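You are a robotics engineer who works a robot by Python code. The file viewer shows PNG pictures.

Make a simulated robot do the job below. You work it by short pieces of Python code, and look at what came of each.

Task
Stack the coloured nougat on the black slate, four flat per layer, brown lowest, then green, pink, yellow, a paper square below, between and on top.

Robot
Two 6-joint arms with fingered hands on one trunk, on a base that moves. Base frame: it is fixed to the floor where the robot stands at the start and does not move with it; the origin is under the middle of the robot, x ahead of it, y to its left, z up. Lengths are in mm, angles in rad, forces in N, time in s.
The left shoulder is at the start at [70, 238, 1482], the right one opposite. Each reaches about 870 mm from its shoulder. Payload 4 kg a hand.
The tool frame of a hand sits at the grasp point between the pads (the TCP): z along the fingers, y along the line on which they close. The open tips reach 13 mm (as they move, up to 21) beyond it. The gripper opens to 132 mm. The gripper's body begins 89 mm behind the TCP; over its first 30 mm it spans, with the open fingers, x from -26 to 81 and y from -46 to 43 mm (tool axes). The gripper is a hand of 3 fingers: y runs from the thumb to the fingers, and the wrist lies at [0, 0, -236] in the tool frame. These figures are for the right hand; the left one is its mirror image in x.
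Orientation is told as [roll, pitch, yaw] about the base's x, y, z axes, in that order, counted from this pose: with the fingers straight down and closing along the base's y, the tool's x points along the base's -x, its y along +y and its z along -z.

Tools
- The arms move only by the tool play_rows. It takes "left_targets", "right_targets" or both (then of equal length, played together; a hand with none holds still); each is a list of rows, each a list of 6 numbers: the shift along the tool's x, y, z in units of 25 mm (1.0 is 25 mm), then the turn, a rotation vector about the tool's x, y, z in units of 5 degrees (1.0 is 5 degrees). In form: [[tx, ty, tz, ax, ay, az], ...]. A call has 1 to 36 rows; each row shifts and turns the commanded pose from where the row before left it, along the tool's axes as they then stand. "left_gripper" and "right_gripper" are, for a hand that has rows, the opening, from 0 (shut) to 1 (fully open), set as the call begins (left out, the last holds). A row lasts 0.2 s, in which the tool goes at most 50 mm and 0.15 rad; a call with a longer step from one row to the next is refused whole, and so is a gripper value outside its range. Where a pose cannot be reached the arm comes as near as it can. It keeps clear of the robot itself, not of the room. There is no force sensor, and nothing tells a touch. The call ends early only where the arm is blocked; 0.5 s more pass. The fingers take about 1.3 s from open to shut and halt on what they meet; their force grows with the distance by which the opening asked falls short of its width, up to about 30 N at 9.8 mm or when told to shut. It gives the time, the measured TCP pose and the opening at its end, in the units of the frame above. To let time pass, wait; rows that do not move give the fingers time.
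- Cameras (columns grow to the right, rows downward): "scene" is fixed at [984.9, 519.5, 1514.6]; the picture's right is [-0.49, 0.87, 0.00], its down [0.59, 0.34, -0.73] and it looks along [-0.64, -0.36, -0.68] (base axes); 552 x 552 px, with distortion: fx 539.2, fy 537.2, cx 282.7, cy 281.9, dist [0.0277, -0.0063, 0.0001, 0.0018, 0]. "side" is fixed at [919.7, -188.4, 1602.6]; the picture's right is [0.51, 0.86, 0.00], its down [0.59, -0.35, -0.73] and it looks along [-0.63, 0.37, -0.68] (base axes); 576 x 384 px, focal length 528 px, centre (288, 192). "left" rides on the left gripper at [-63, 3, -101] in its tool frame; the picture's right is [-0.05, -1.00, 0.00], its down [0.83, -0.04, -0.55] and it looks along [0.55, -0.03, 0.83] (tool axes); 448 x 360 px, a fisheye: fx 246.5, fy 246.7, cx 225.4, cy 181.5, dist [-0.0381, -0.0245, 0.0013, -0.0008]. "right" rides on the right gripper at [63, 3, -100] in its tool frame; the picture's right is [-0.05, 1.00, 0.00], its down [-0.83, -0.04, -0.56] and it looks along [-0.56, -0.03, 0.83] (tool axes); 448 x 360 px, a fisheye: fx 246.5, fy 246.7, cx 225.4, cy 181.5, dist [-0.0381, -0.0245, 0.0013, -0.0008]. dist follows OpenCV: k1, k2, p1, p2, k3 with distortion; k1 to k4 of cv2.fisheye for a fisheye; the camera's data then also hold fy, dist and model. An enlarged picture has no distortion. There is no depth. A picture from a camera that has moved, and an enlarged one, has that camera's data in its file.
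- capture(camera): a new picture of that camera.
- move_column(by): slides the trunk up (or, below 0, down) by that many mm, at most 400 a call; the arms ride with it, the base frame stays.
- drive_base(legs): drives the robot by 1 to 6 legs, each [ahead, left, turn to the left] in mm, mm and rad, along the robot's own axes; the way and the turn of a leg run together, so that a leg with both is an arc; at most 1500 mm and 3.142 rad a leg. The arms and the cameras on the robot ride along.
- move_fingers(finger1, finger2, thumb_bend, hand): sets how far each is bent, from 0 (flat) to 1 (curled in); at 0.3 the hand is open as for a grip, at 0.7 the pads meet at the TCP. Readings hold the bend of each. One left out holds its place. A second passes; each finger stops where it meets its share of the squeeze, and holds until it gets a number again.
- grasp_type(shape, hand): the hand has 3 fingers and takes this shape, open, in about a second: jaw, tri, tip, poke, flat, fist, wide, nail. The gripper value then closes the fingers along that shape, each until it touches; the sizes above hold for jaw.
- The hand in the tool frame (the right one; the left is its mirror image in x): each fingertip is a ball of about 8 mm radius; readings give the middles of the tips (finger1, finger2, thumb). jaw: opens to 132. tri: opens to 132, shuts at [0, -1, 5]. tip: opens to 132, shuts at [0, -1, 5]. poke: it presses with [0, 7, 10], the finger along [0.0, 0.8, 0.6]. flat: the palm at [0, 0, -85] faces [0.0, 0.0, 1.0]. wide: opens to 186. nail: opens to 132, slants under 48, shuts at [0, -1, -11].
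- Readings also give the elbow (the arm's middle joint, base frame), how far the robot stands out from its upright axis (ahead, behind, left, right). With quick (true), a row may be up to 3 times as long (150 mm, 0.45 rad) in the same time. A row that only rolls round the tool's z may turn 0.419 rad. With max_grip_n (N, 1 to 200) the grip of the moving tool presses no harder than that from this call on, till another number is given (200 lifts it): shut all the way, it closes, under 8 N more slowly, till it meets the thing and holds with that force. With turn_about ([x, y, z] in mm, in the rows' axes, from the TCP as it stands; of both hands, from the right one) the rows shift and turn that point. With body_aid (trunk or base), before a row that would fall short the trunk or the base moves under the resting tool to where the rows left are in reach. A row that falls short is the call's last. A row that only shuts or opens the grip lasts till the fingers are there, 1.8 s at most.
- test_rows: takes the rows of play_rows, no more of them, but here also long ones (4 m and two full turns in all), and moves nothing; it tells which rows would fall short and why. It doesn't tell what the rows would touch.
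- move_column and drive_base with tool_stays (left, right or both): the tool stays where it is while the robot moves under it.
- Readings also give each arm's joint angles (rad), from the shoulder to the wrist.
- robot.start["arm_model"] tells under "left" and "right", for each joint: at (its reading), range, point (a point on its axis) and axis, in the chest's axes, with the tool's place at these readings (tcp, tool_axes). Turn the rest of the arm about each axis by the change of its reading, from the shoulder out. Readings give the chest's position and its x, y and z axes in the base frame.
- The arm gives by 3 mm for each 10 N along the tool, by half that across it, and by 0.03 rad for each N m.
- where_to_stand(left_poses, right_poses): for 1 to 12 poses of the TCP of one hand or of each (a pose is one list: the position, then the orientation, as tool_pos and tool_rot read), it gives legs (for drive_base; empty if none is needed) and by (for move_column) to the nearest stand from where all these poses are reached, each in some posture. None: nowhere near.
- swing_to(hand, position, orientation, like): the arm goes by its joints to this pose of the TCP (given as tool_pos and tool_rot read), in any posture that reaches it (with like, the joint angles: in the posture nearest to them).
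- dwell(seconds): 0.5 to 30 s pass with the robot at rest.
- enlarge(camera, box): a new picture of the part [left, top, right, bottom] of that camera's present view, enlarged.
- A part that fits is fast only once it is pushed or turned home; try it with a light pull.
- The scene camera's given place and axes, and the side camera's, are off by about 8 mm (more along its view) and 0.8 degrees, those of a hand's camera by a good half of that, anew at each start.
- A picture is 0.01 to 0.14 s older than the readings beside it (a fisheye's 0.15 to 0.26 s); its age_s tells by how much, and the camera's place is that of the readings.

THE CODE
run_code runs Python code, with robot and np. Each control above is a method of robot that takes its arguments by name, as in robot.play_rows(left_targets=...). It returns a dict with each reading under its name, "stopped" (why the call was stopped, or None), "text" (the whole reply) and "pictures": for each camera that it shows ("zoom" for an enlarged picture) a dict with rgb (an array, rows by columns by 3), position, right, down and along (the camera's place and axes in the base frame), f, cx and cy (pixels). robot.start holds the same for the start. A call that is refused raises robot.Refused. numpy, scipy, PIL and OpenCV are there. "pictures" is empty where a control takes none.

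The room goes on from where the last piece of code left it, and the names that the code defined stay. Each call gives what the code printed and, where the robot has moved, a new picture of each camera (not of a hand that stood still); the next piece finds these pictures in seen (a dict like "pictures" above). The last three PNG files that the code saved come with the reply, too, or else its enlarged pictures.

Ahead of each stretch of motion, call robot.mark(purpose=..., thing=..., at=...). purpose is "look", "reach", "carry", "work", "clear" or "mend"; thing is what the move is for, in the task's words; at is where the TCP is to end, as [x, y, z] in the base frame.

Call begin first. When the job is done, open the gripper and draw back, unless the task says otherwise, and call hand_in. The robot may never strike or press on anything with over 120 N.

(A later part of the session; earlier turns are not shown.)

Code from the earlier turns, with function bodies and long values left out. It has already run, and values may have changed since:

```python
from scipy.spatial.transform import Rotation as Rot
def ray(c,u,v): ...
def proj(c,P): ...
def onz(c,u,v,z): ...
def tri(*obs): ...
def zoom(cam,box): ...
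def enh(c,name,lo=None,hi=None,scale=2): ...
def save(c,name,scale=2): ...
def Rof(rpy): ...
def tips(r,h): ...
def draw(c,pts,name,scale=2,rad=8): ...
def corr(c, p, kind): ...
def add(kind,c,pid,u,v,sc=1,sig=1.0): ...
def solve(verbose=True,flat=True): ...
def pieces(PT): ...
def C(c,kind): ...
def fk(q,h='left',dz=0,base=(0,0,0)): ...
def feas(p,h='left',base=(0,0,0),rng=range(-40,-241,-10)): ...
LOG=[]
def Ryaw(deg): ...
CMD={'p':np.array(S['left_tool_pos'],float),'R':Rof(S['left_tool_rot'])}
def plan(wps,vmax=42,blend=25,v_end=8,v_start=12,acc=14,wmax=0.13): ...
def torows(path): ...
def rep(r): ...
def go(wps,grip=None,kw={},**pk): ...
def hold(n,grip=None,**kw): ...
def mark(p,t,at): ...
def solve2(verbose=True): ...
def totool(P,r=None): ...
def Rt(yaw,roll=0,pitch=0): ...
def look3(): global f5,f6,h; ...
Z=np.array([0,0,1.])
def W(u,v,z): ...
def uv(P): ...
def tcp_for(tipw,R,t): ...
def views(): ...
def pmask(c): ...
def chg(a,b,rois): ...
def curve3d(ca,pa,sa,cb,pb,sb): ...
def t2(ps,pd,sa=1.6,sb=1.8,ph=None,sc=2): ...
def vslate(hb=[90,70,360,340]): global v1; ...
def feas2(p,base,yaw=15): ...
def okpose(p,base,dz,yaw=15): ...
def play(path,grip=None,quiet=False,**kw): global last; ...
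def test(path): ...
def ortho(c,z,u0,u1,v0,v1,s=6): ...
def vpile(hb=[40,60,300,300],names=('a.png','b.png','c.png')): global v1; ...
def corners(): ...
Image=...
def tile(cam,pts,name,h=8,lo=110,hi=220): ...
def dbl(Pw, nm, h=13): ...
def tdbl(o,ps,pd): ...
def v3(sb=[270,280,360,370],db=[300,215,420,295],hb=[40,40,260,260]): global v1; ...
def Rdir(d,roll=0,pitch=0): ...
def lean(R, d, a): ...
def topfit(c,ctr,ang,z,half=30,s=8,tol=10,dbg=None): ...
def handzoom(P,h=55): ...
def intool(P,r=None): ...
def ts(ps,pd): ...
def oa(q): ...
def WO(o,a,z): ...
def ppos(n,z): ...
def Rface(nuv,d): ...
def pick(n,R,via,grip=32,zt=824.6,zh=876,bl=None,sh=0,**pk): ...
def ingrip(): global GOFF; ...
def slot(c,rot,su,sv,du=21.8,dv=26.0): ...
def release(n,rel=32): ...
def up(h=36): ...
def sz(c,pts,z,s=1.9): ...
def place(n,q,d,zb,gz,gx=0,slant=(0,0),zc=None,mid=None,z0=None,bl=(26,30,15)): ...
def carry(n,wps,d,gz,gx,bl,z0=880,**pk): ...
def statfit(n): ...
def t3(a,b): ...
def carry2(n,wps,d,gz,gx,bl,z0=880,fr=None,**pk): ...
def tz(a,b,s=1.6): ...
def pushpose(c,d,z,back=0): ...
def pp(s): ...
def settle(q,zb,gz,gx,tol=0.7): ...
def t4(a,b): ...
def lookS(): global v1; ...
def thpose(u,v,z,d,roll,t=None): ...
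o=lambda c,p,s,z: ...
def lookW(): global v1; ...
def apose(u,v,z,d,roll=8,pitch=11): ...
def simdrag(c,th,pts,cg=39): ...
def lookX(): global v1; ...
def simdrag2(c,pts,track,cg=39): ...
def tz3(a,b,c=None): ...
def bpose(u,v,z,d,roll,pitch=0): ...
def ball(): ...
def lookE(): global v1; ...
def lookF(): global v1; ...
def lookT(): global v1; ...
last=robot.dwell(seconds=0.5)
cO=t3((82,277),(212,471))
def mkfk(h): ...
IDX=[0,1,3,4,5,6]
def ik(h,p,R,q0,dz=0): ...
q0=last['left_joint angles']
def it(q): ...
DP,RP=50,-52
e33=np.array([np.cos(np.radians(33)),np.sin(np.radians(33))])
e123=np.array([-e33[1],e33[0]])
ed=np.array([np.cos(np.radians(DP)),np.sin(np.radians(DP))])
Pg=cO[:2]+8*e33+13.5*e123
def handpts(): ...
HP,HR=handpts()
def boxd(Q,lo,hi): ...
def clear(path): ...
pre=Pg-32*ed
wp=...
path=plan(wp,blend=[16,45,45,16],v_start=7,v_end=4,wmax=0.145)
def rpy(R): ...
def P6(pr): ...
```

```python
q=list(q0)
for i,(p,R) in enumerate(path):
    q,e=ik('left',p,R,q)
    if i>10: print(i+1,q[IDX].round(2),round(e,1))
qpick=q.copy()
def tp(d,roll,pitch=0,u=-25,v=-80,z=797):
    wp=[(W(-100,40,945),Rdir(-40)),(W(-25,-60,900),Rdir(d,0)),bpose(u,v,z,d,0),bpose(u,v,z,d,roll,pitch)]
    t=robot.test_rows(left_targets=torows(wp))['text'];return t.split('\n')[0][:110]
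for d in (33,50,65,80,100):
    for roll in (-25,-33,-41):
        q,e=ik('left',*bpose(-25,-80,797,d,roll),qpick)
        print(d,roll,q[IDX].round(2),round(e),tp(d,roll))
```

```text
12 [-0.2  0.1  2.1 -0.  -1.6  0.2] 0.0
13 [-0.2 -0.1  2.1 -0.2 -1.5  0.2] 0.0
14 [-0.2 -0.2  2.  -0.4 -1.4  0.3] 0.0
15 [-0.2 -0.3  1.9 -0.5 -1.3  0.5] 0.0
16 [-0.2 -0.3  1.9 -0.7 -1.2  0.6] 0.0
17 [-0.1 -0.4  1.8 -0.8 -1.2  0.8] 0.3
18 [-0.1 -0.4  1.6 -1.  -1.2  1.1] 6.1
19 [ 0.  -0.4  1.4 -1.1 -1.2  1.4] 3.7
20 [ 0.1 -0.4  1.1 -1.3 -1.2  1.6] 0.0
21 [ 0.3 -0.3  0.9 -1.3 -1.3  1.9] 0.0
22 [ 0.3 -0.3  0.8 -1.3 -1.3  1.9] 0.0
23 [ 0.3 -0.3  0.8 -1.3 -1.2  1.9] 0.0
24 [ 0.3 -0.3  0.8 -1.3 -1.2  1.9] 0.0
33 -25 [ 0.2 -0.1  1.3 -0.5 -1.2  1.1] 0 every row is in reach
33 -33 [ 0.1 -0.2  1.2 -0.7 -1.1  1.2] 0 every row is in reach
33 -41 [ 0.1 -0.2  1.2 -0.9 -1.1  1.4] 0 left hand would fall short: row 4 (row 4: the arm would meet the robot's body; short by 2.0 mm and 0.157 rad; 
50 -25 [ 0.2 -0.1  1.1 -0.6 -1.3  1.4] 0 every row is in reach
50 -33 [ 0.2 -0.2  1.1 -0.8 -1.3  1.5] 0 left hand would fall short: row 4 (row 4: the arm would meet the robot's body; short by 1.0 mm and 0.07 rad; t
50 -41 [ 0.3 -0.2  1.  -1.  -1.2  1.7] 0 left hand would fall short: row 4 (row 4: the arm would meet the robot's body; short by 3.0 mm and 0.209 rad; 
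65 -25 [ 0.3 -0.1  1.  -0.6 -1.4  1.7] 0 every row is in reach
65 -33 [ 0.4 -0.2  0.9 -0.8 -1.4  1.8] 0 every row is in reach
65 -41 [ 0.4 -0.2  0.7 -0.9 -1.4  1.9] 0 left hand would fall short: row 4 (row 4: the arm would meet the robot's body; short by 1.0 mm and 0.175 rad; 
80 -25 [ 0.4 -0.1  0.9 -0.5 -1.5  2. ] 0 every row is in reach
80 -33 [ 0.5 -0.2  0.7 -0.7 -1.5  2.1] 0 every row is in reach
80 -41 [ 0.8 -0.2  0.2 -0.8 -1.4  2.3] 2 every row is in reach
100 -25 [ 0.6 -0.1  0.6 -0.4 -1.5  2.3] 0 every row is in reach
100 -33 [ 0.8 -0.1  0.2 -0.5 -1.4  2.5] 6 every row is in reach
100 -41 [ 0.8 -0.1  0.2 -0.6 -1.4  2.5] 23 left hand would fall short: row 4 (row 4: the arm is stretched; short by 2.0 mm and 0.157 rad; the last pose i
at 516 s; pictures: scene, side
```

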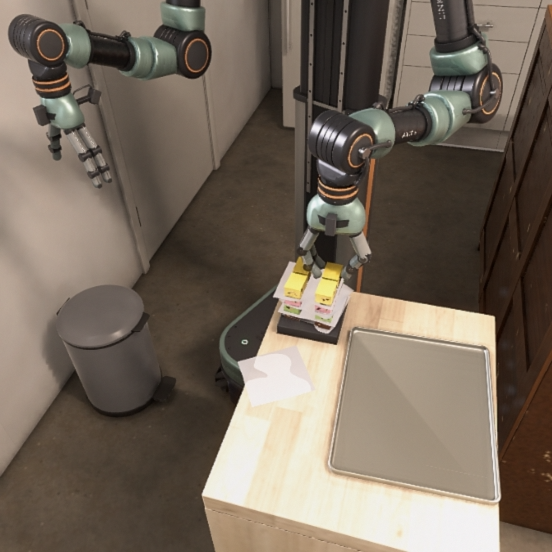

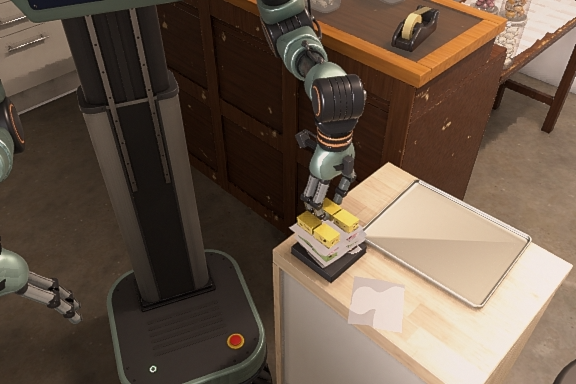

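```python
def tq(d,roll,u,v,z):
    wp=[(W(-150,40,945),Rdir(-92)),bpose(u,v,z+30,d,0),bpose(u,v,z,d,roll/2),bpose(u,v,z,d,roll)]
    t=robot.test_rows(left_targets=torows(wp))['text'];return t.split('\n')[0][:90]
for nm,u,v,ds in (('C',-129,50,(-138,-126)),('B',-198,51,(-48,))):
  for d in ds:
    for z in (887,960):
      q=np.array(q0)
      for roll in (-10,-25,-35,-45,-55):
        q,e=ik('left',*bpose(u,v,z,d,roll),q)
        if roll<-30: print(nm,d,z,roll,[round(float(x),2) for x in q[IDX]],round(e),tq(d,roll,u,v,z))
for d,roll in ((85,-36),(90,-36),(90,-32)):
    for z in (790,810,850,900): 
        q,e=ik('left',*bpose(-20,-84,z,d,roll),qpick);print(d,roll,z,round(q[1],2),round(q[3],2),round(e),tp(d,roll,0,-20,-84,z))
```

```text
C -138 887 -35 [0.0, 0.6, 1.47, 1.15, -1.77, -2.01] 0 every row is in reach
C -138 887 -45 [0.1, 0.58, 1.26, 1.25, -1.85, -2.12] 0 every row is in reach
C -138 887 -55 [0.22, 0.55, 1.0, 1.28, -1.95, -2.25] 0 every row is in reach
C -138 960 -35 [-0.02, 0.74, 1.67, 1.34, -1.82, -1.83] 0 every row is in reach
C -138 960 -45 [0.05, 0.72, 1.49, 1.44, -1.89, -1.92] 0 every row is in reach
C -138 960 -55 [0.13, 0.67, 1.29, 1.51, -1.99, -2.01] 1 every row is in reach
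C -126 887 -35 [-0.09, 0.67, 1.54, 1.26, -1.61, -1.83] 0 every row is in reach
C -126 887 -45 [-0.02, 0.66, 1.35, 1.4, -1.67, -1.96] 0 every row is in reach
C -126 887 -55 [0.08, 0.63, 1.12, 1.49, -1.77, -2.09] 0 every row is in reach
C -126 960 -35 [-0.13, 0.85, 1.74, 1.45, -1.6, -1.65] 0 every row is in reach
C -126 960 -45 [-0.09, 0.82, 1.58, 1.59, -1.66, -1.78] 0 every row is in reach
C -126 960 -55 [-0.02, 0.77, 1.39, 1.69, -1.76, -1.89] 0 every row is in reach
B -48 887 -35 [-0.86, 0.81, 2.15, 0.51, -0.56, 0.04] 0 every row is in reach
B -48 887 -45 [-0.94, 0.8, 2.08, 0.54, -0.26, -0.03] 0 every row is in reach
B -48 887 -55 [-0.95, 0.73, 1.97, 2.17, -0.08, -1.74] 0 every row is in reach
B -48 960 -35 [-1.13, 1.55, 2.38, -0.22, -0.6, 1.36] 10 left hand would fall short: row 4 (row 4: the arm can't take that pose from this posture; 
B -48 960 -45 [-1.13, 1.27, 2.31, -0.5, -0.43, 1.34] 14 left hand would fall short: row 4 (row 4: the arm can't take that pose from this posture; 
B -48 960 -55 [-1.13, 1.08, 2.19, -1.25, -0.26, 1.91] 14 left hand would fall short: row 3, 4 (row 3: the arm can't take that pose from this postur
85 -36 790 -0.16 0.19 5 every row is in reach
85 -36 810 -0.17 0.46 0 every row is in reach
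85 -36 850 -0.18 0.8 0 every row is in reach
85 -36 900 -0.2 1.04 0 every row is in reach
90 -36 790 -0.15 0.19 9 left hand would fall short: row 4 (row 4: the arm is stretched; short by 1.0 mm and 0.052 rad; the last pose i
90 -36 810 -0.15 0.19 1 every row is in reach
90 -36 850 -0.17 0.71 0 every row is in reach
90 -36 900 -0.19 0.98 0 every row is in reach
90 -32 790 -0.13 0.19 2 every row is in reach
90 -32 810 -0.14 0.54 0 every row is in reach
90 -32 850 -0.15 0.84 0 every row is in reach
90 -32 900 -0.17 1.06 0 every row is in reach
at 516 s; pictures: scene, side
```

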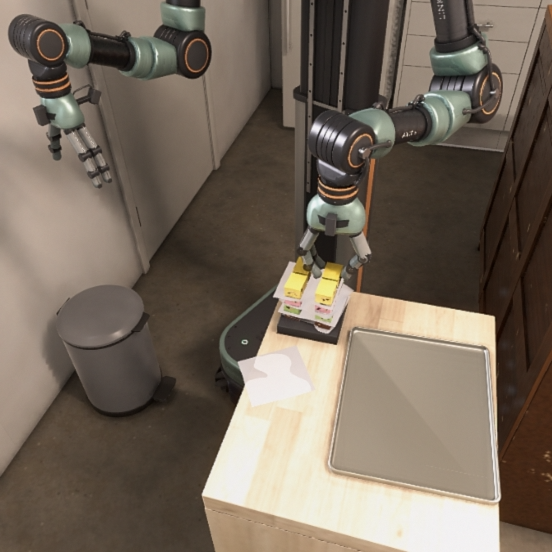

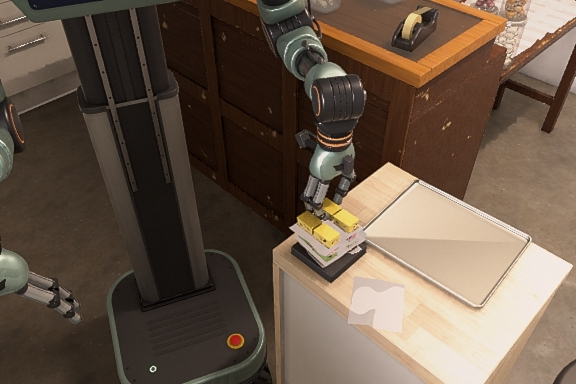

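```python
DP,RP=100,-38
ed=np.array([np.cos(np.radians(DP)),np.sin(np.radians(DP))])
Pg=cO[:2]+17*e33+4.5*e123;pre=Pg-22*ed;print(Pg,pre)
for roll in (-34,-38,-42,-46):
    for (u,v,z) in ((pre[0],pre[1],856),(Pg[0],Pg[1],879),(Pg[0],Pg[1]+10,930)):
        q,e=ik('left',*bpose(u,v,z,DP,roll),qpick);print(roll,z,round(q[1],2),round(q[3],2),round(q[5],2),round(e),tp(DP,roll,0,u,v,z))
wp=[up(34),(W(-105,-10,945),Rdir(-25,-3)),(W(-35,-72,912),Rdir(55,-18)),bpose(pre[0],pre[1],856,DP,RP)]
path=plan(wp,blend=[16,45,45],v_start=7,v_end=8,wmax=0.147)
print(len(path),test(path))
print([c[1] for c in clear(path)])
for d,roll,z in ((-116,-55,957),(-116,-50,1020),(-116,-60,957)): 
    q,e=ik('left',*bpose(-131,50,z,d,roll),q0);print(q[IDX].round(2).tolist(),e,tq(d,roll,-131,50,z))
```

```text
[-12.7 -82.5] [  -8.9 -104.2]
-34 856 -0.15 0.19 -1.54 0 every row is in reach
-34 879 -0.14 0.75 -1.78 0 every row is in reach
-34 930 -0.13 1.02 -1.95 0 every row is in reach
-38 856 -0.17 0.19 -1.56 9 every row is in reach
-38 879 -0.15 0.58 -1.76 0 every row is in reach
-38 930 -0.15 0.92 -1.95 0 every row is in reach
-42 856 -0.18 0.19 -1.58 17 left hand would fall short: row 4 (row 4: the arm is stretched; short by 1.0 mm and 0.122 rad; the last pose i
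-42 879 -0.16 0.19 -1.65 1 every row is in reach
-42 930 -0.16 0.79 -1.94 0 every row is in reach
-46 856 -0.19 0.19 -1.61 26 left hand would fall short: row 4 (row 4: the arm is stretched; short by 2.0 mm and 0.192 rad; the last pose i
-46 879 -0.17 0.19 -1.67 9 left hand would fall short: row 4 (row 4: the arm is stretched; short by 2.0 mm and 0.052 rad; the last pose i
-46 930 -0.17 0.64 -1.93 0 every row is in reach
28 left hand would fall short: row 22, 23, 24, 25, 26, 27, 28 (row 22: the arm would meet the robot's body; short by 5.0 mm and 0.07 rad; the last pose is in reach with the trunk moved by -50.0 mm; with body_aid the robot looks for a place from which the rows are in reach)
left fingertips at the last pose, as now bent (base frame): [[552.0, 189.0, 876.0], [530.0, 179.0, 876.0], [557.0, 150.0, 848.0]]
[0, 17, 20, 23, 24, 26, 28, 29, 29, 28, 27, 25, 22, 19, 17, 17, 20, 28, 37, 47, 58, 69, 70, 71, 71, 72, 72, 72]
[-0.17, 0.86, 1.49, 1.83, -1.53, -1.81] 3.841006636804054e-13 every row is in reach
[-0.29, 1.14, 1.73, 2.0, -1.34, -1.68] 8.971316717634341e-11 every row is in reach
[-0.13, 0.83, 1.39, 1.88, -1.59, -1.87] 5.674852335529159e-13 every row is in reach
at 516 s; pictures: scene, side
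```

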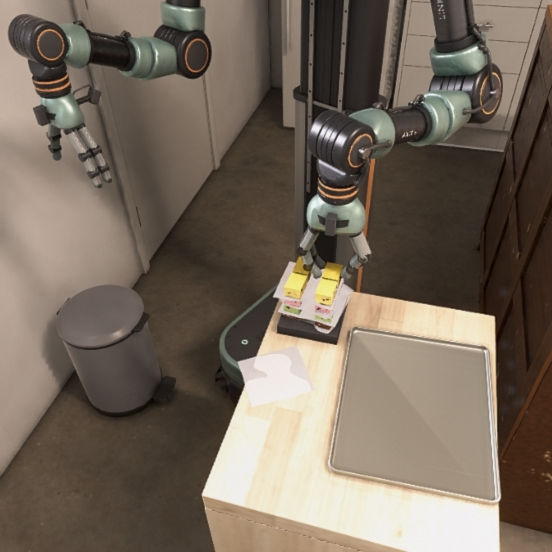

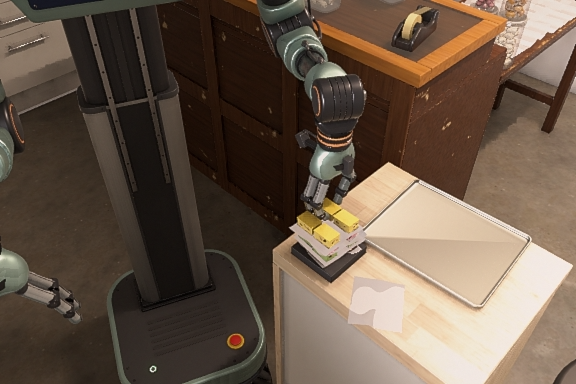

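```python
DZ=112
for DP,RP in ((100,-44),(103,-44),(100,-41)):
    ed=np.array([np.cos(np.radians(DP)),np.sin(np.radians(DP))]);pre=Pg-20*ed
    wp=[up(34),(W(-105,-5,945),Rdir(-22,0)),(W(-35,-55,932),Rdir(62,-10)),(W(-15,-82,918),Rdir(93,-27)),bpose(pre[0],pre[1],786+DZ,DP,RP)]
    path=plan(wp,blend=[16,45,40,20],v_start=7,v_end=8,wmax=0.147)
    ext=path+[bpose(Pg[0],Pg[1],787+DZ,DP,RP),bpose(Pg[0],Pg[1],807+DZ,DP,RP)]
    print(DP,RP,len(path),test(ext).split('\n')[0][:200]);print(min(c[1] for c in clear(path)[1:]))
    q=np.array(q0);o_=[]
    for p,R in ext:
        q,e=ik('left',p,R,q);o_.append((round(float(q[1]),2),round(float(q[3]),2),round(float(q[5]),2)))
    print(o_[-11:])
```

```text
100 -44 29 every row is in reach
17
[(-0.0, 1.65, -1.86), (-0.06, 1.54, -1.86), (-0.1, 1.43, -1.85), (-0.13, 1.3, -1.86), (-0.14, 1.16, -1.86), (-0.17, 0.92, -1.85), (-0.18, 0.66, -1.82), (-0.18, 0.26, -1.72), (-0.19, 0.19, -1.7), (-0.17, 0.05, -1.65), (-0.17, 0.05, -1.7)]
103 -44 29 every row is in reach
17
[(-0.01, 1.64, -1.86), (-0.06, 1.53, -1.86), (-0.1, 1.41, -1.85), (-0.13, 1.28, -1.86), (-0.15, 1.13, -1.86), (-0.17, 0.87, -1.85), (-0.17, 0.59, -1.81), (-0.18, 0.19, -1.7), (-0.18, 0.19, -1.71), (-0.16, 0.19, -1.72), (-0.16, 0.05, -1.71)]
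100 -41 29 every row is in reach
17
[(0.0, 1.66, -1.87), (-0.05, 1.57, -1.86), (-0.09, 1.46, -1.86), (-0.12, 1.34, -1.86), (-0.14, 1.2, -1.86), (-0.16, 1.01, -1.85), (-0.17, 0.78, -1.83), (-0.18, 0.55, -1.8), (-0.18, 0.19, -1.68), (-0.16, 0.05, -1.64), (-0.16, 0.05, -1.68)]
at 516 s; pictures: scene, side
```

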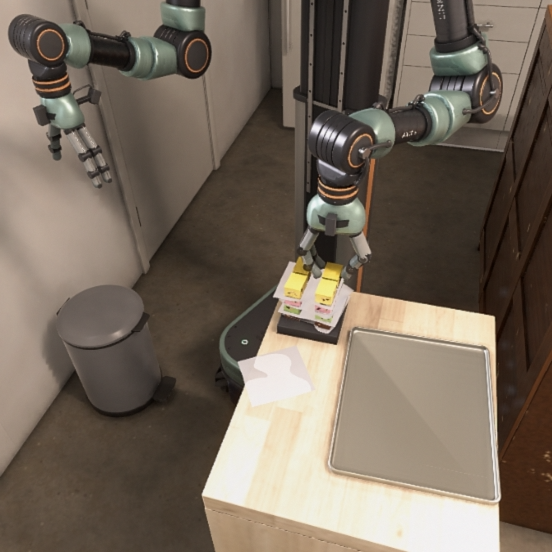

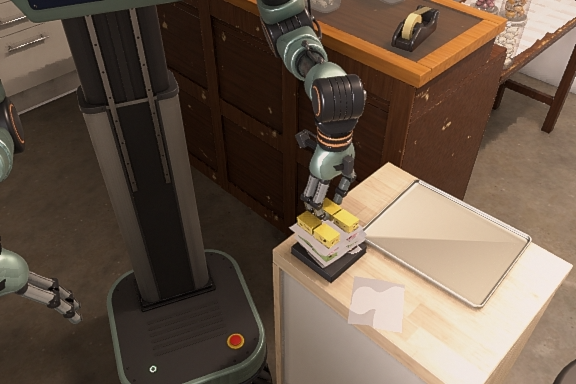

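```python
DZ=135;DP,RP=100,-42
ed=np.array([np.cos(np.radians(DP)),np.sin(np.radians(DP))]);pre=Pg-20*ed
wp=[up(34),(W(-105,-5,945),Rdir(-22,0)),(W(-35,-52,940),Rdir(62,-10)),(W(-15,-80,936),Rdir(93,-27)),bpose(pre[0],pre[1],786+DZ,DP,RP)]
path=plan(wp,blend=[16,45,40,20],v_start=7,v_end=8,wmax=0.147)
ext=path+[bpose(Pg[0],Pg[1],787+DZ,DP,RP),bpose(Pg[0],Pg[1],807+DZ,DP,RP)]
t=test(ext);print(len(path),t.split('\n')[0][:200]);print(min(c[1] for c in clear(path)[1:]))
q=np.array(q0);o_=[]
for p,R in ext:
    q,e=ik('left',p,R,q);o_.append((round(float(q[1]),2),round(float(q[3]),2),round(float(q[5]),2)))
print(o_[-11:])
assert 'every row' in t
mark('reach','paper square',bpose(Pg[0],Pg[1],807,DP,RP)[0])
play(path,quiet=True)
last=robot.move_fingers(finger1=.48,finger2=.48,thumb_bend=.685,hand='left');LOG.append(last)
print(ball(),last['left_fingertips'],last['chest position'],last['left_joint angles'])
```

```text
29 every row is in reach
17
[(0.01, 1.69, -1.89), (-0.04, 1.59, -1.89), (-0.09, 1.49, -1.89), (-0.12, 1.37, -1.9), (-0.14, 1.24, -1.91), (-0.17, 1.06, -1.91), (-0.18, 0.85, -1.9), (-0.19, 0.66, -1.88), (-0.19, 0.49, -1.85), (-0.17, 0.7, -1.9), (-0.18, 0.8, -1.97)]
[  -9.1 -102.1  921.5] [[-11.3, 44.0, 5.1], [11.2, 43.5, 5.2], [-0.5, -12.9, 4.2]] [-5.1, -0.4, 1401.2] [0.78, -0.197, 0.0, 0.576, -0.679, -1.874, 2.3]
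at 524 s; pictures: scene, left, side
```

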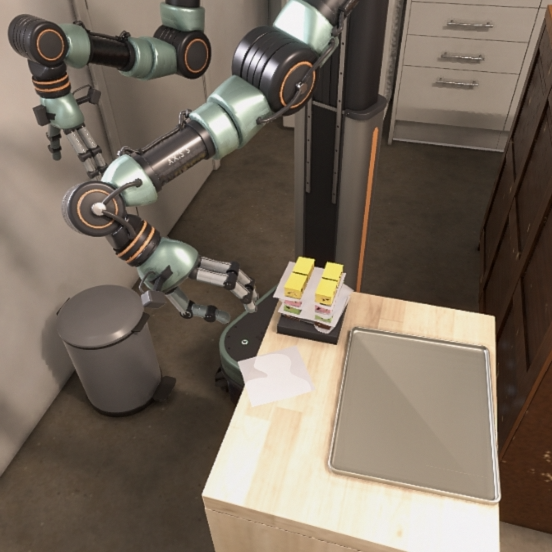

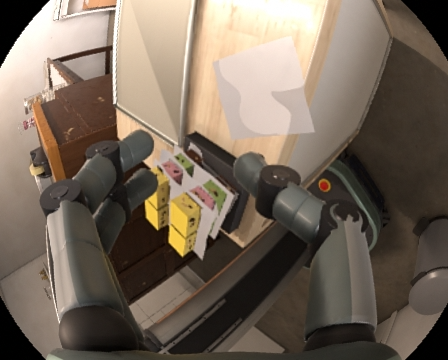

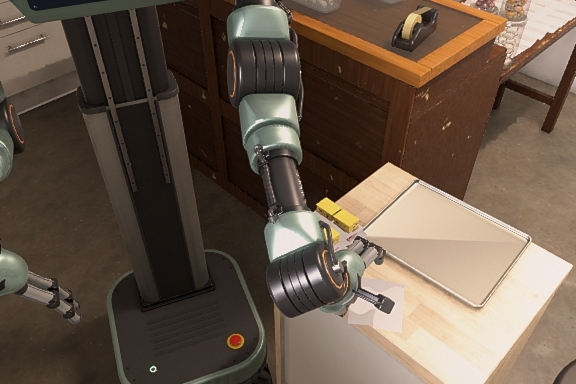

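```python
print(last['left_elbow'],uv(last['left_elbow']))
assert last['left_elbow'][2]-DZ>1000
p_before=np.array(last['left_tool_pos'])
last=robot.move_column(by=-DZ);LOG.append(last);CMD['p']=CMD['p']-Z*DZ
print(last['stopped'],np.array(last['left_tool_pos'])-p_before,np.array(last['left_tool_pos'])-CMD['p'],ball(),uv(tips(last,'left')).round(1).tolist())
v1=zoom('scene',[190,325,290,410]),zoom('side',[315,262,425,345]),zoom('left',[120,60,330,240])
save(v1[0],'a.png',1.5);save(v1[1],'b.png',1.6);save(v1[2],'c.png',1.9)
```

```text
[327.1, 121.7, 1198.7] [-237.6  -80.6 1198.7]
None [  -1.8    0.2 -134.1] [-1.9 -0.1  0.9] [ -10.8 -101.5  787.4] [[-7.6, -57.1, 822.2], [-29.7, -61.3, 821.8], [-10.9, -101.2, 784.7]]
at 526 s; pictures: scene, right, left, side, a.png, b.png, c.png
```

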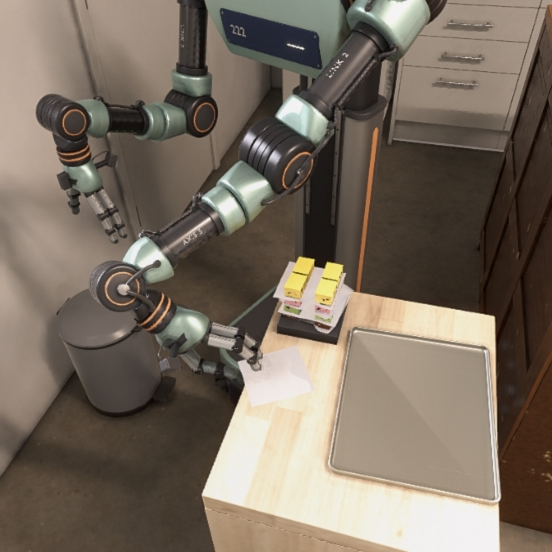

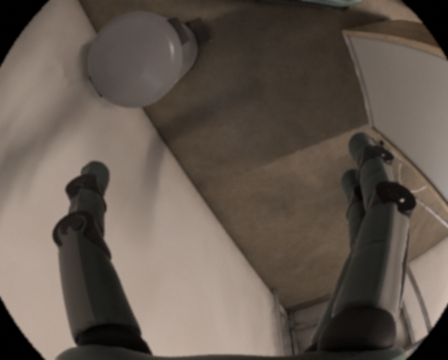

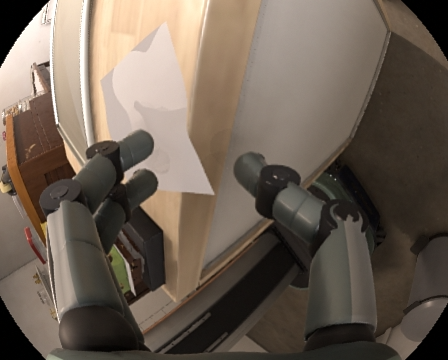

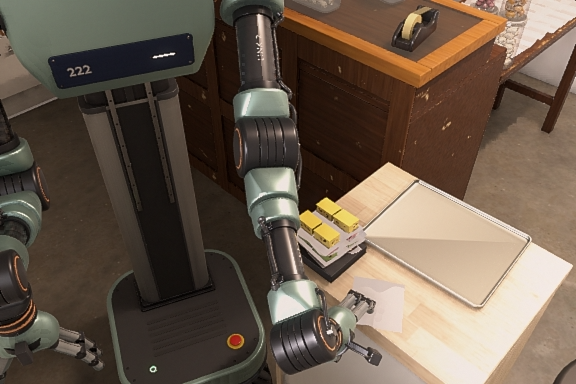

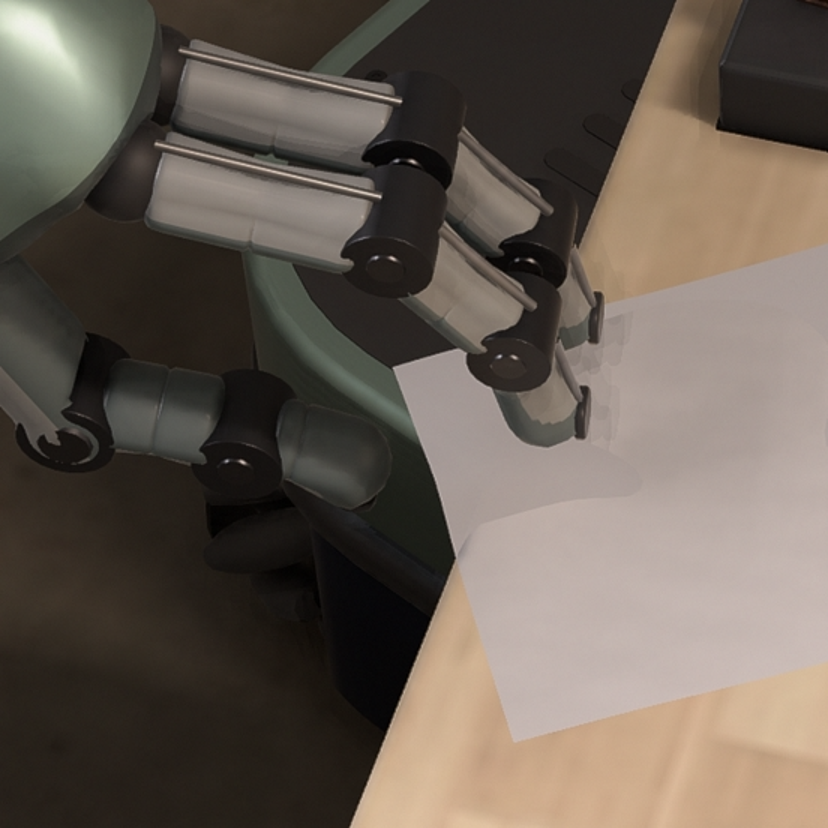

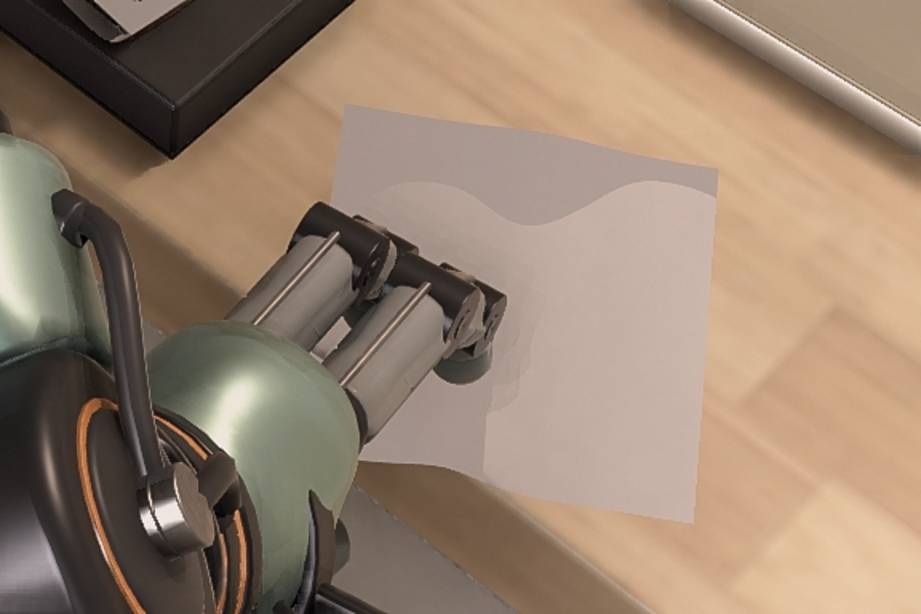

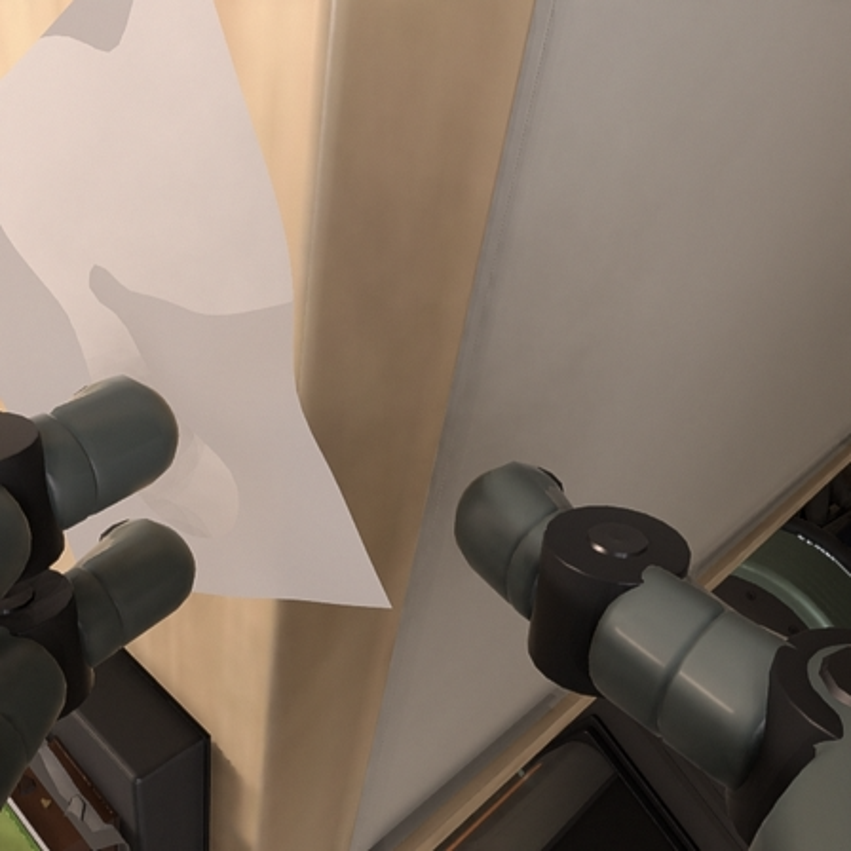

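```python
cs,cd,ch=C(v1[0],'scene'),C(v1[1],'side'),C(v1[2],'left')
b=ball();print(proj(cs,W(*b))*1.5,proj(ch,W(*b))*1.9,proj(ch,W(*cO))*1.9)
print(o(cs,(345,458),1.5,b[2]))
t2((345,457),None,1.5,1.6,(511,520),1.9)
t2((392,368),None,1.5,1.6,(391,607),1.9)
t2((235,470),None,1.5,1.6,(617,540),1.9)
```

```text
[[347.8 461.7]] [[493.3 518.6]] [[379.9 606.1]]
[-11.5, -102.3, 787.4]
[ -12.3 -102.9  785.1] [np.float64(1.0), np.float64(1.0)]
[-25.5 -96.2 800.7] [np.float64(0.1), np.float64(0.1)]
[  -0.4 -121.2  790.6] [np.float64(0.5), np.float64(0.5)]
at 526 s; pictures: none, as the robot has not moved
```

```python
Pq=Pg+np.array([0.8,0.3])
wp=[bpose(*(Pq-1.0*ed),785.5,DP,RP),bpose(*Pq,805,DP,RP)]
path=plan(wp,blend=[7],vmax=12,v_start=6,v_end=4);t=test(path);print(len(path),t.split('\n')[0]);assert 'every row' in t
play(path,quiet=True);print(ball(),last['left_fingertips'])
def lookP():
    global v1
    v1=zoom('scene',[210,325,320,415]),zoom('side',[315,255,425,345]),zoom('left',[120,60,330,240])
    save(v1[0],'a.png',1.5);save(v1[1],'b.png',1.6);save(v1[2],'c.png',1.9)
lookP()
```

```text
4 every row is in reach
[-12.8 -81.6 805.9] [[-11.3, 44.0, 5.1], [11.2, 43.5, 5.2], [-0.5, -12.9, 4.2]]
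at 528 s; pictures: scene, left, side, a.png, b.png, c.png
```

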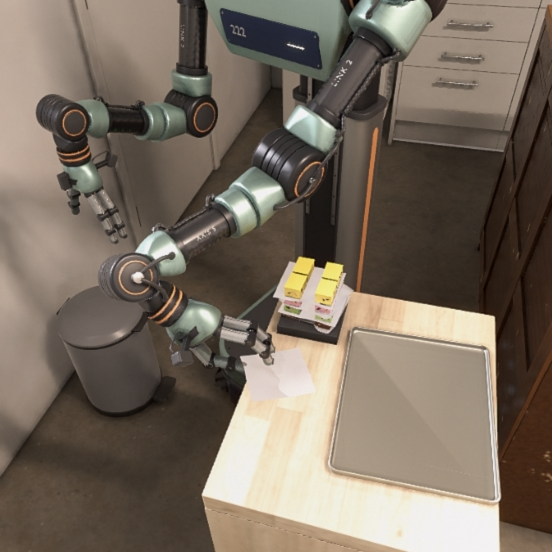

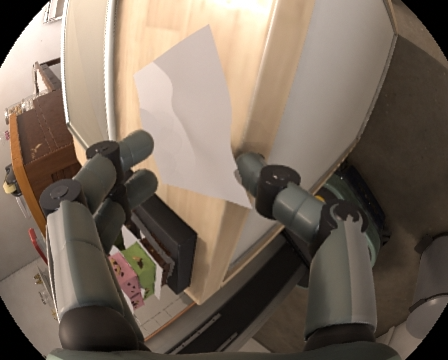

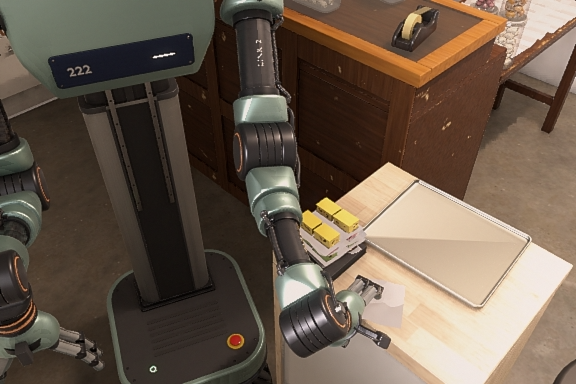

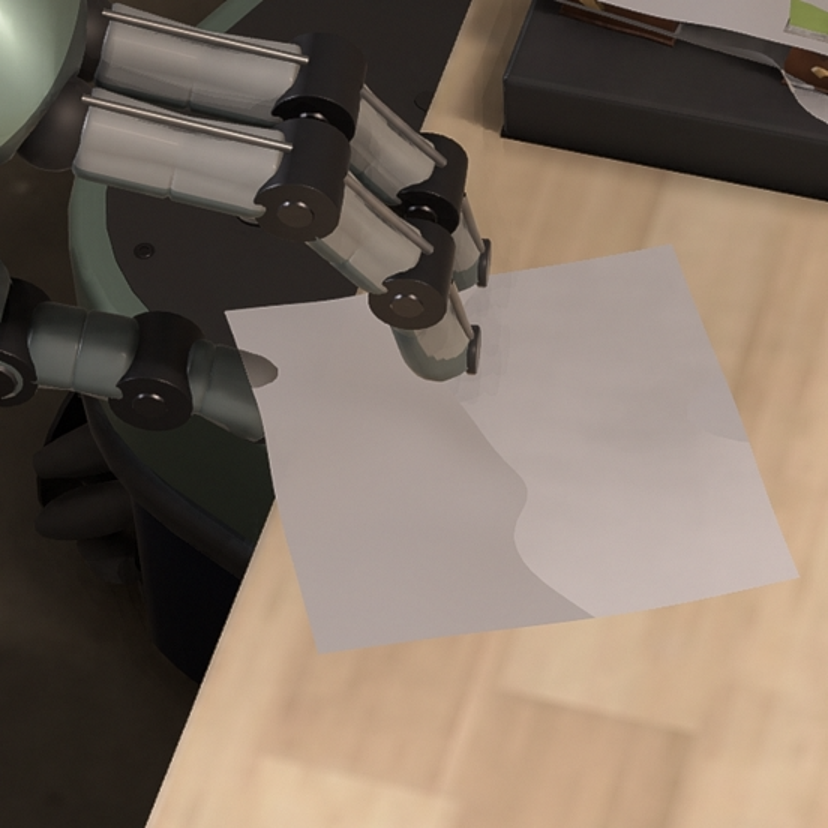

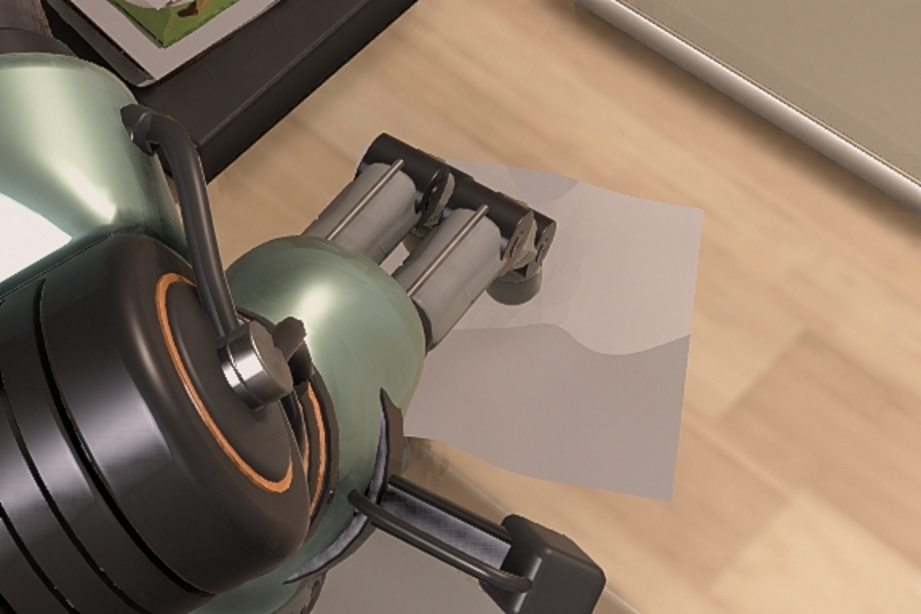

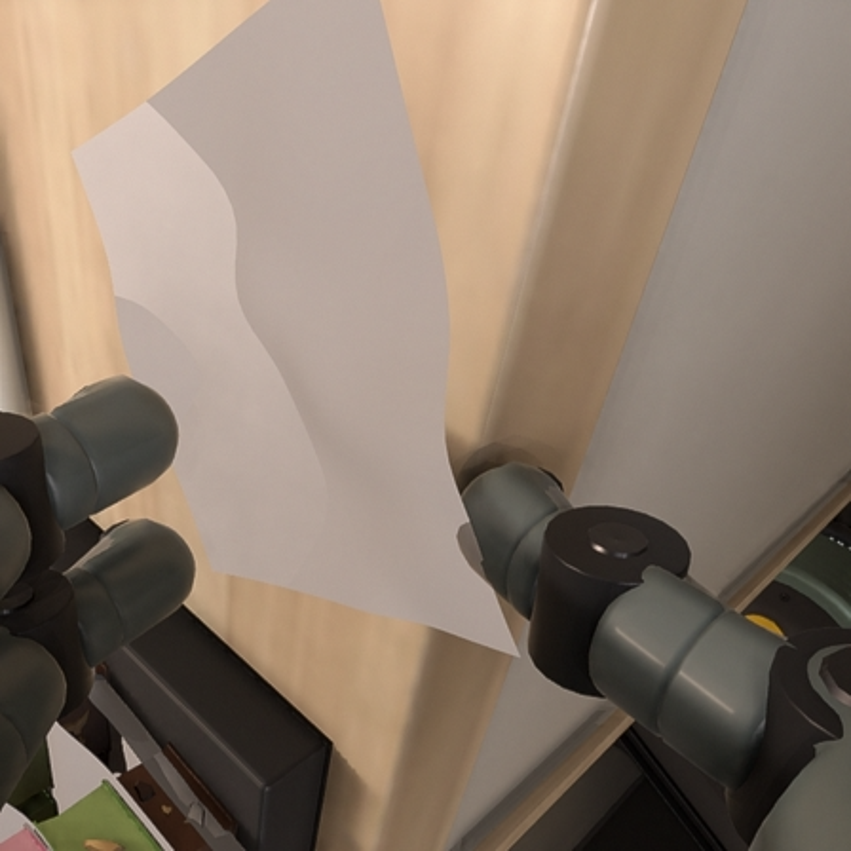

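```python
cs,cd,ch=C(v1[0],'scene'),C(v1[1],'side'),C(v1[2],'left')
O2=t2((225,311),None,1.5,1.6,(520,657),1.9)
F2=t3((318,653),(671,501));I2=t3((798,577),(704,210));print(o(cs,(672,244),1.5,805))
curve3d(cs,[(240,352),(256,402),(266,445),(275,500),(290,560)],1.5,ch,[(520,657),(485,572),(463,505),(448,460),(445,420),(450,330),(440,240),(415,130)],1.9)
print(ball())
```

```text
[-30.8 -92.9 808.8] [np.float64(0.9), np.float64(0.9)]
[ 50.1 -45.4 813.4] [np.float64(0.0), np.float64(0.0)]
[ -0.1  42.  802.1] [np.float64(0.0), np.float64(0.0)]
[-77.9, -4.5, 805.0]
(240, 352) [494.6 595.3] [-21.2 -86.2 809.8] 0.0
(256, 402) [460.7 498.1] [ -7.5 -77.8 812.2] 0.0
(266, 445) [445.3 415.5] [  2.7 -72.2 812.2] 0.0
(275, 500) [449.  320.7] [ 13.3 -67.  808.6] 0.0
(290, 560) [430.8 199.5] [ 26.1 -59.5 807.5] 0.0
[-12.8 -81.6 805.9]
at 528 s; pictures: none, as the robot has not moved
```

```python
from PIL import ImageDraw
z1=zoom('scene',[230,352,270,392]);c1=C(z1,'scene');im=Image.fromarray(z1['rgb']).resize((828,828),Image.BICUBIC);dr=ImageDraw.Draw(im)
b=ball();bw=W(*b)
def dot(P,col):
    x,y=proj(c1,P)[0]*1.5;dr.ellipse([x-4,y-4,x+4,y+4],fill=col)
dot(bw,'red');dot(bw+Z*9.3,'orange')
for d,col in ((100,'blue'),(110,'green')):
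    R=Rdir(d,RP);n=R@np.array([0,0.935,-0.354])
    for x in (-11.7,11.7):
        dot(bw+R@np.array([x,13.2,-5])-n*6,col)
im.save('a.png')
```

```text
at 528 s; pictures: a.png
```

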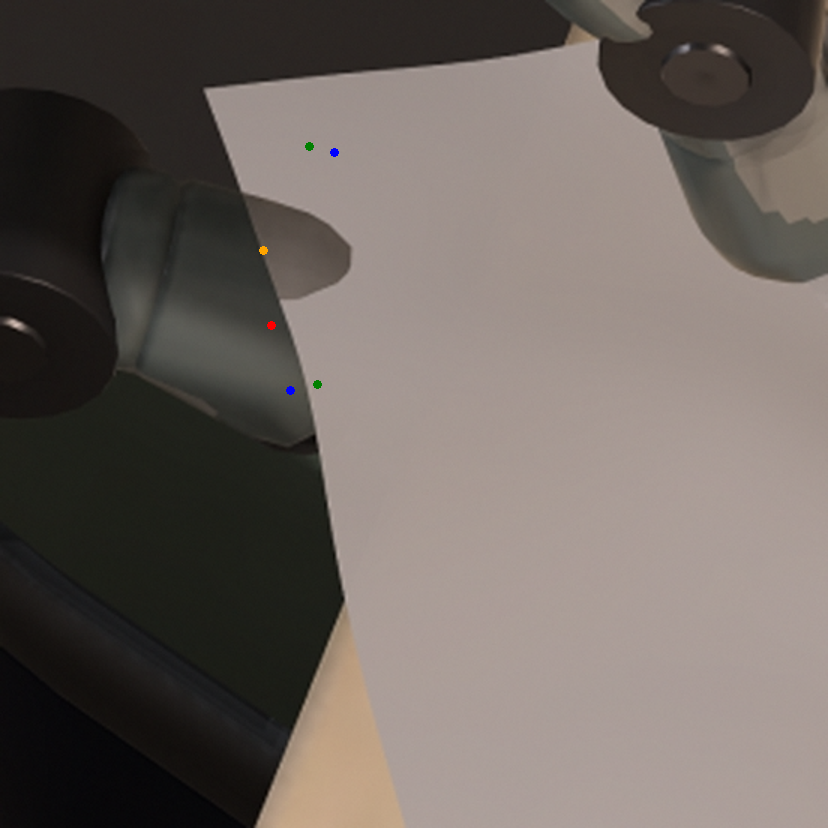

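```python
DP=108
path=plan([bpose(Pq[0],Pq[1],802,DP,RP)],v_start=8,v_end=6,wmax=0.1);t=test(path);print(len(path),t.split('\n')[0]);assert 'every row' in t
play(path,quiet=True)
last=robot.move_fingers(finger1=.725,finger2=.725,hand='left');LOG.append(last)
print(ball(),last['left_fingertips'],uv(tips(last,'left')).round(1).tolist())
def lookP():
    global v1
    v1=zoom('scene',[222,340,292,410]),zoom('side',[315,255,425,345]),zoom('left',[150,80,310,220])
    save(v1[0],'a.png',1.5);save(v1[1],'b.png',1.6);save(v1[2],'c.png',1.9)
lookP()
```

```text
4 every row is in reach
[-11.2 -80.9 801.1] [[-11.9, 28.0, 5.3], [11.2, 31.3, 5.9], [-0.5, -12.9, 4.2]] [[-9.8, -47.5, 824.9], [-32.7, -51.7, 826.7], [-11.3, -80.6, 798.3]]
at 531 s; pictures: scene, left, side, a.png, b.png, c.png
```

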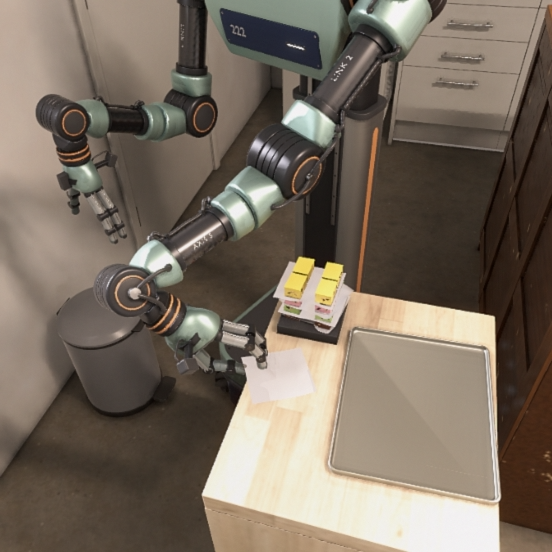

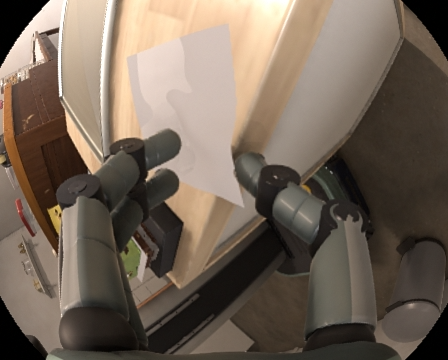

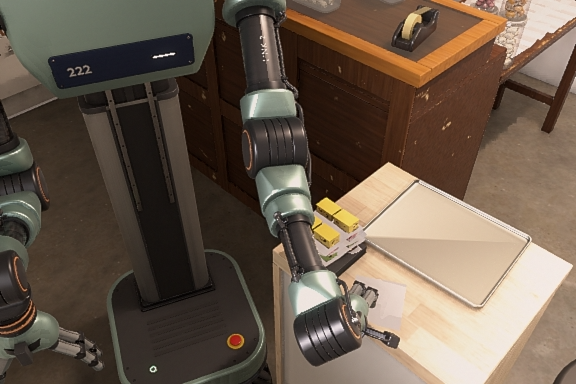

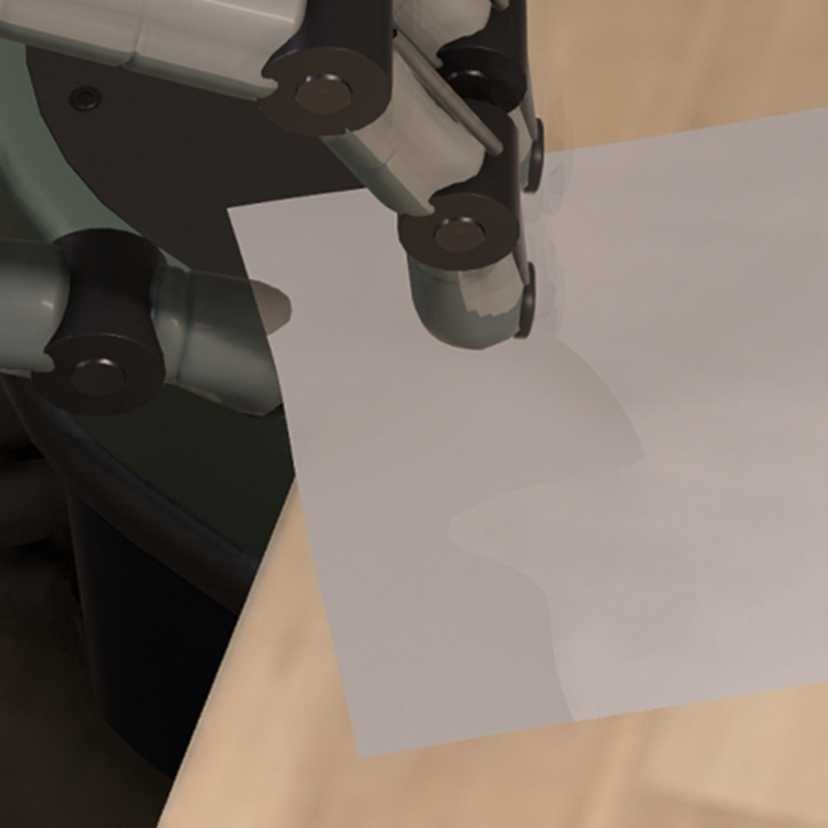

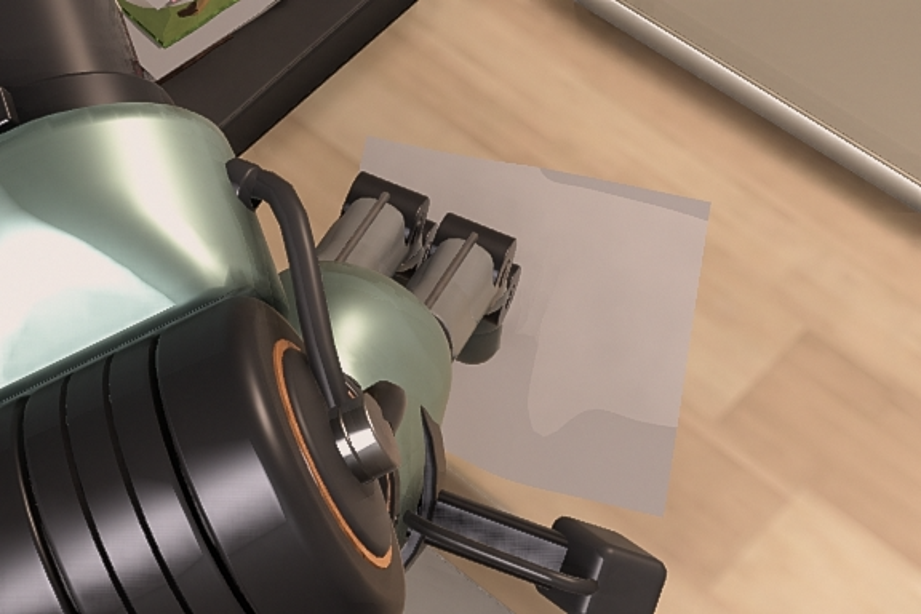

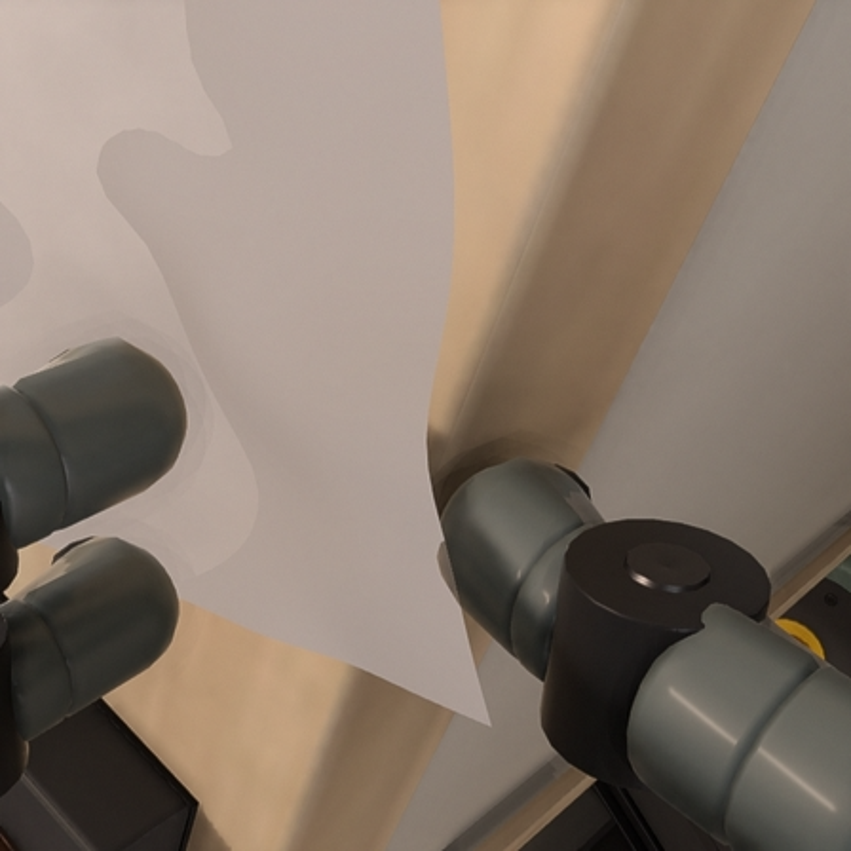

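```python
last=robot.dwell(seconds=1.2);LOG.append(last)
print(ball(),last['left_fingertips'],last['left_bend'],uv(tips(last,'left')).round(1).tolist())
lookP()
```

```text
[-11.2 -80.9 801.1] [[-12.1, 11.0, 3.6], [11.6, 15.3, 4.8], [-0.5, -12.9, 4.2]] [0.69, 0.66, 0.67] [[-5.5, -60.6, 814.8], [-29.3, -63.9, 816.8], [-11.3, -80.6, 798.3]]
at 532 s; pictures: scene, left, side, a.png, b.png, c.png
```

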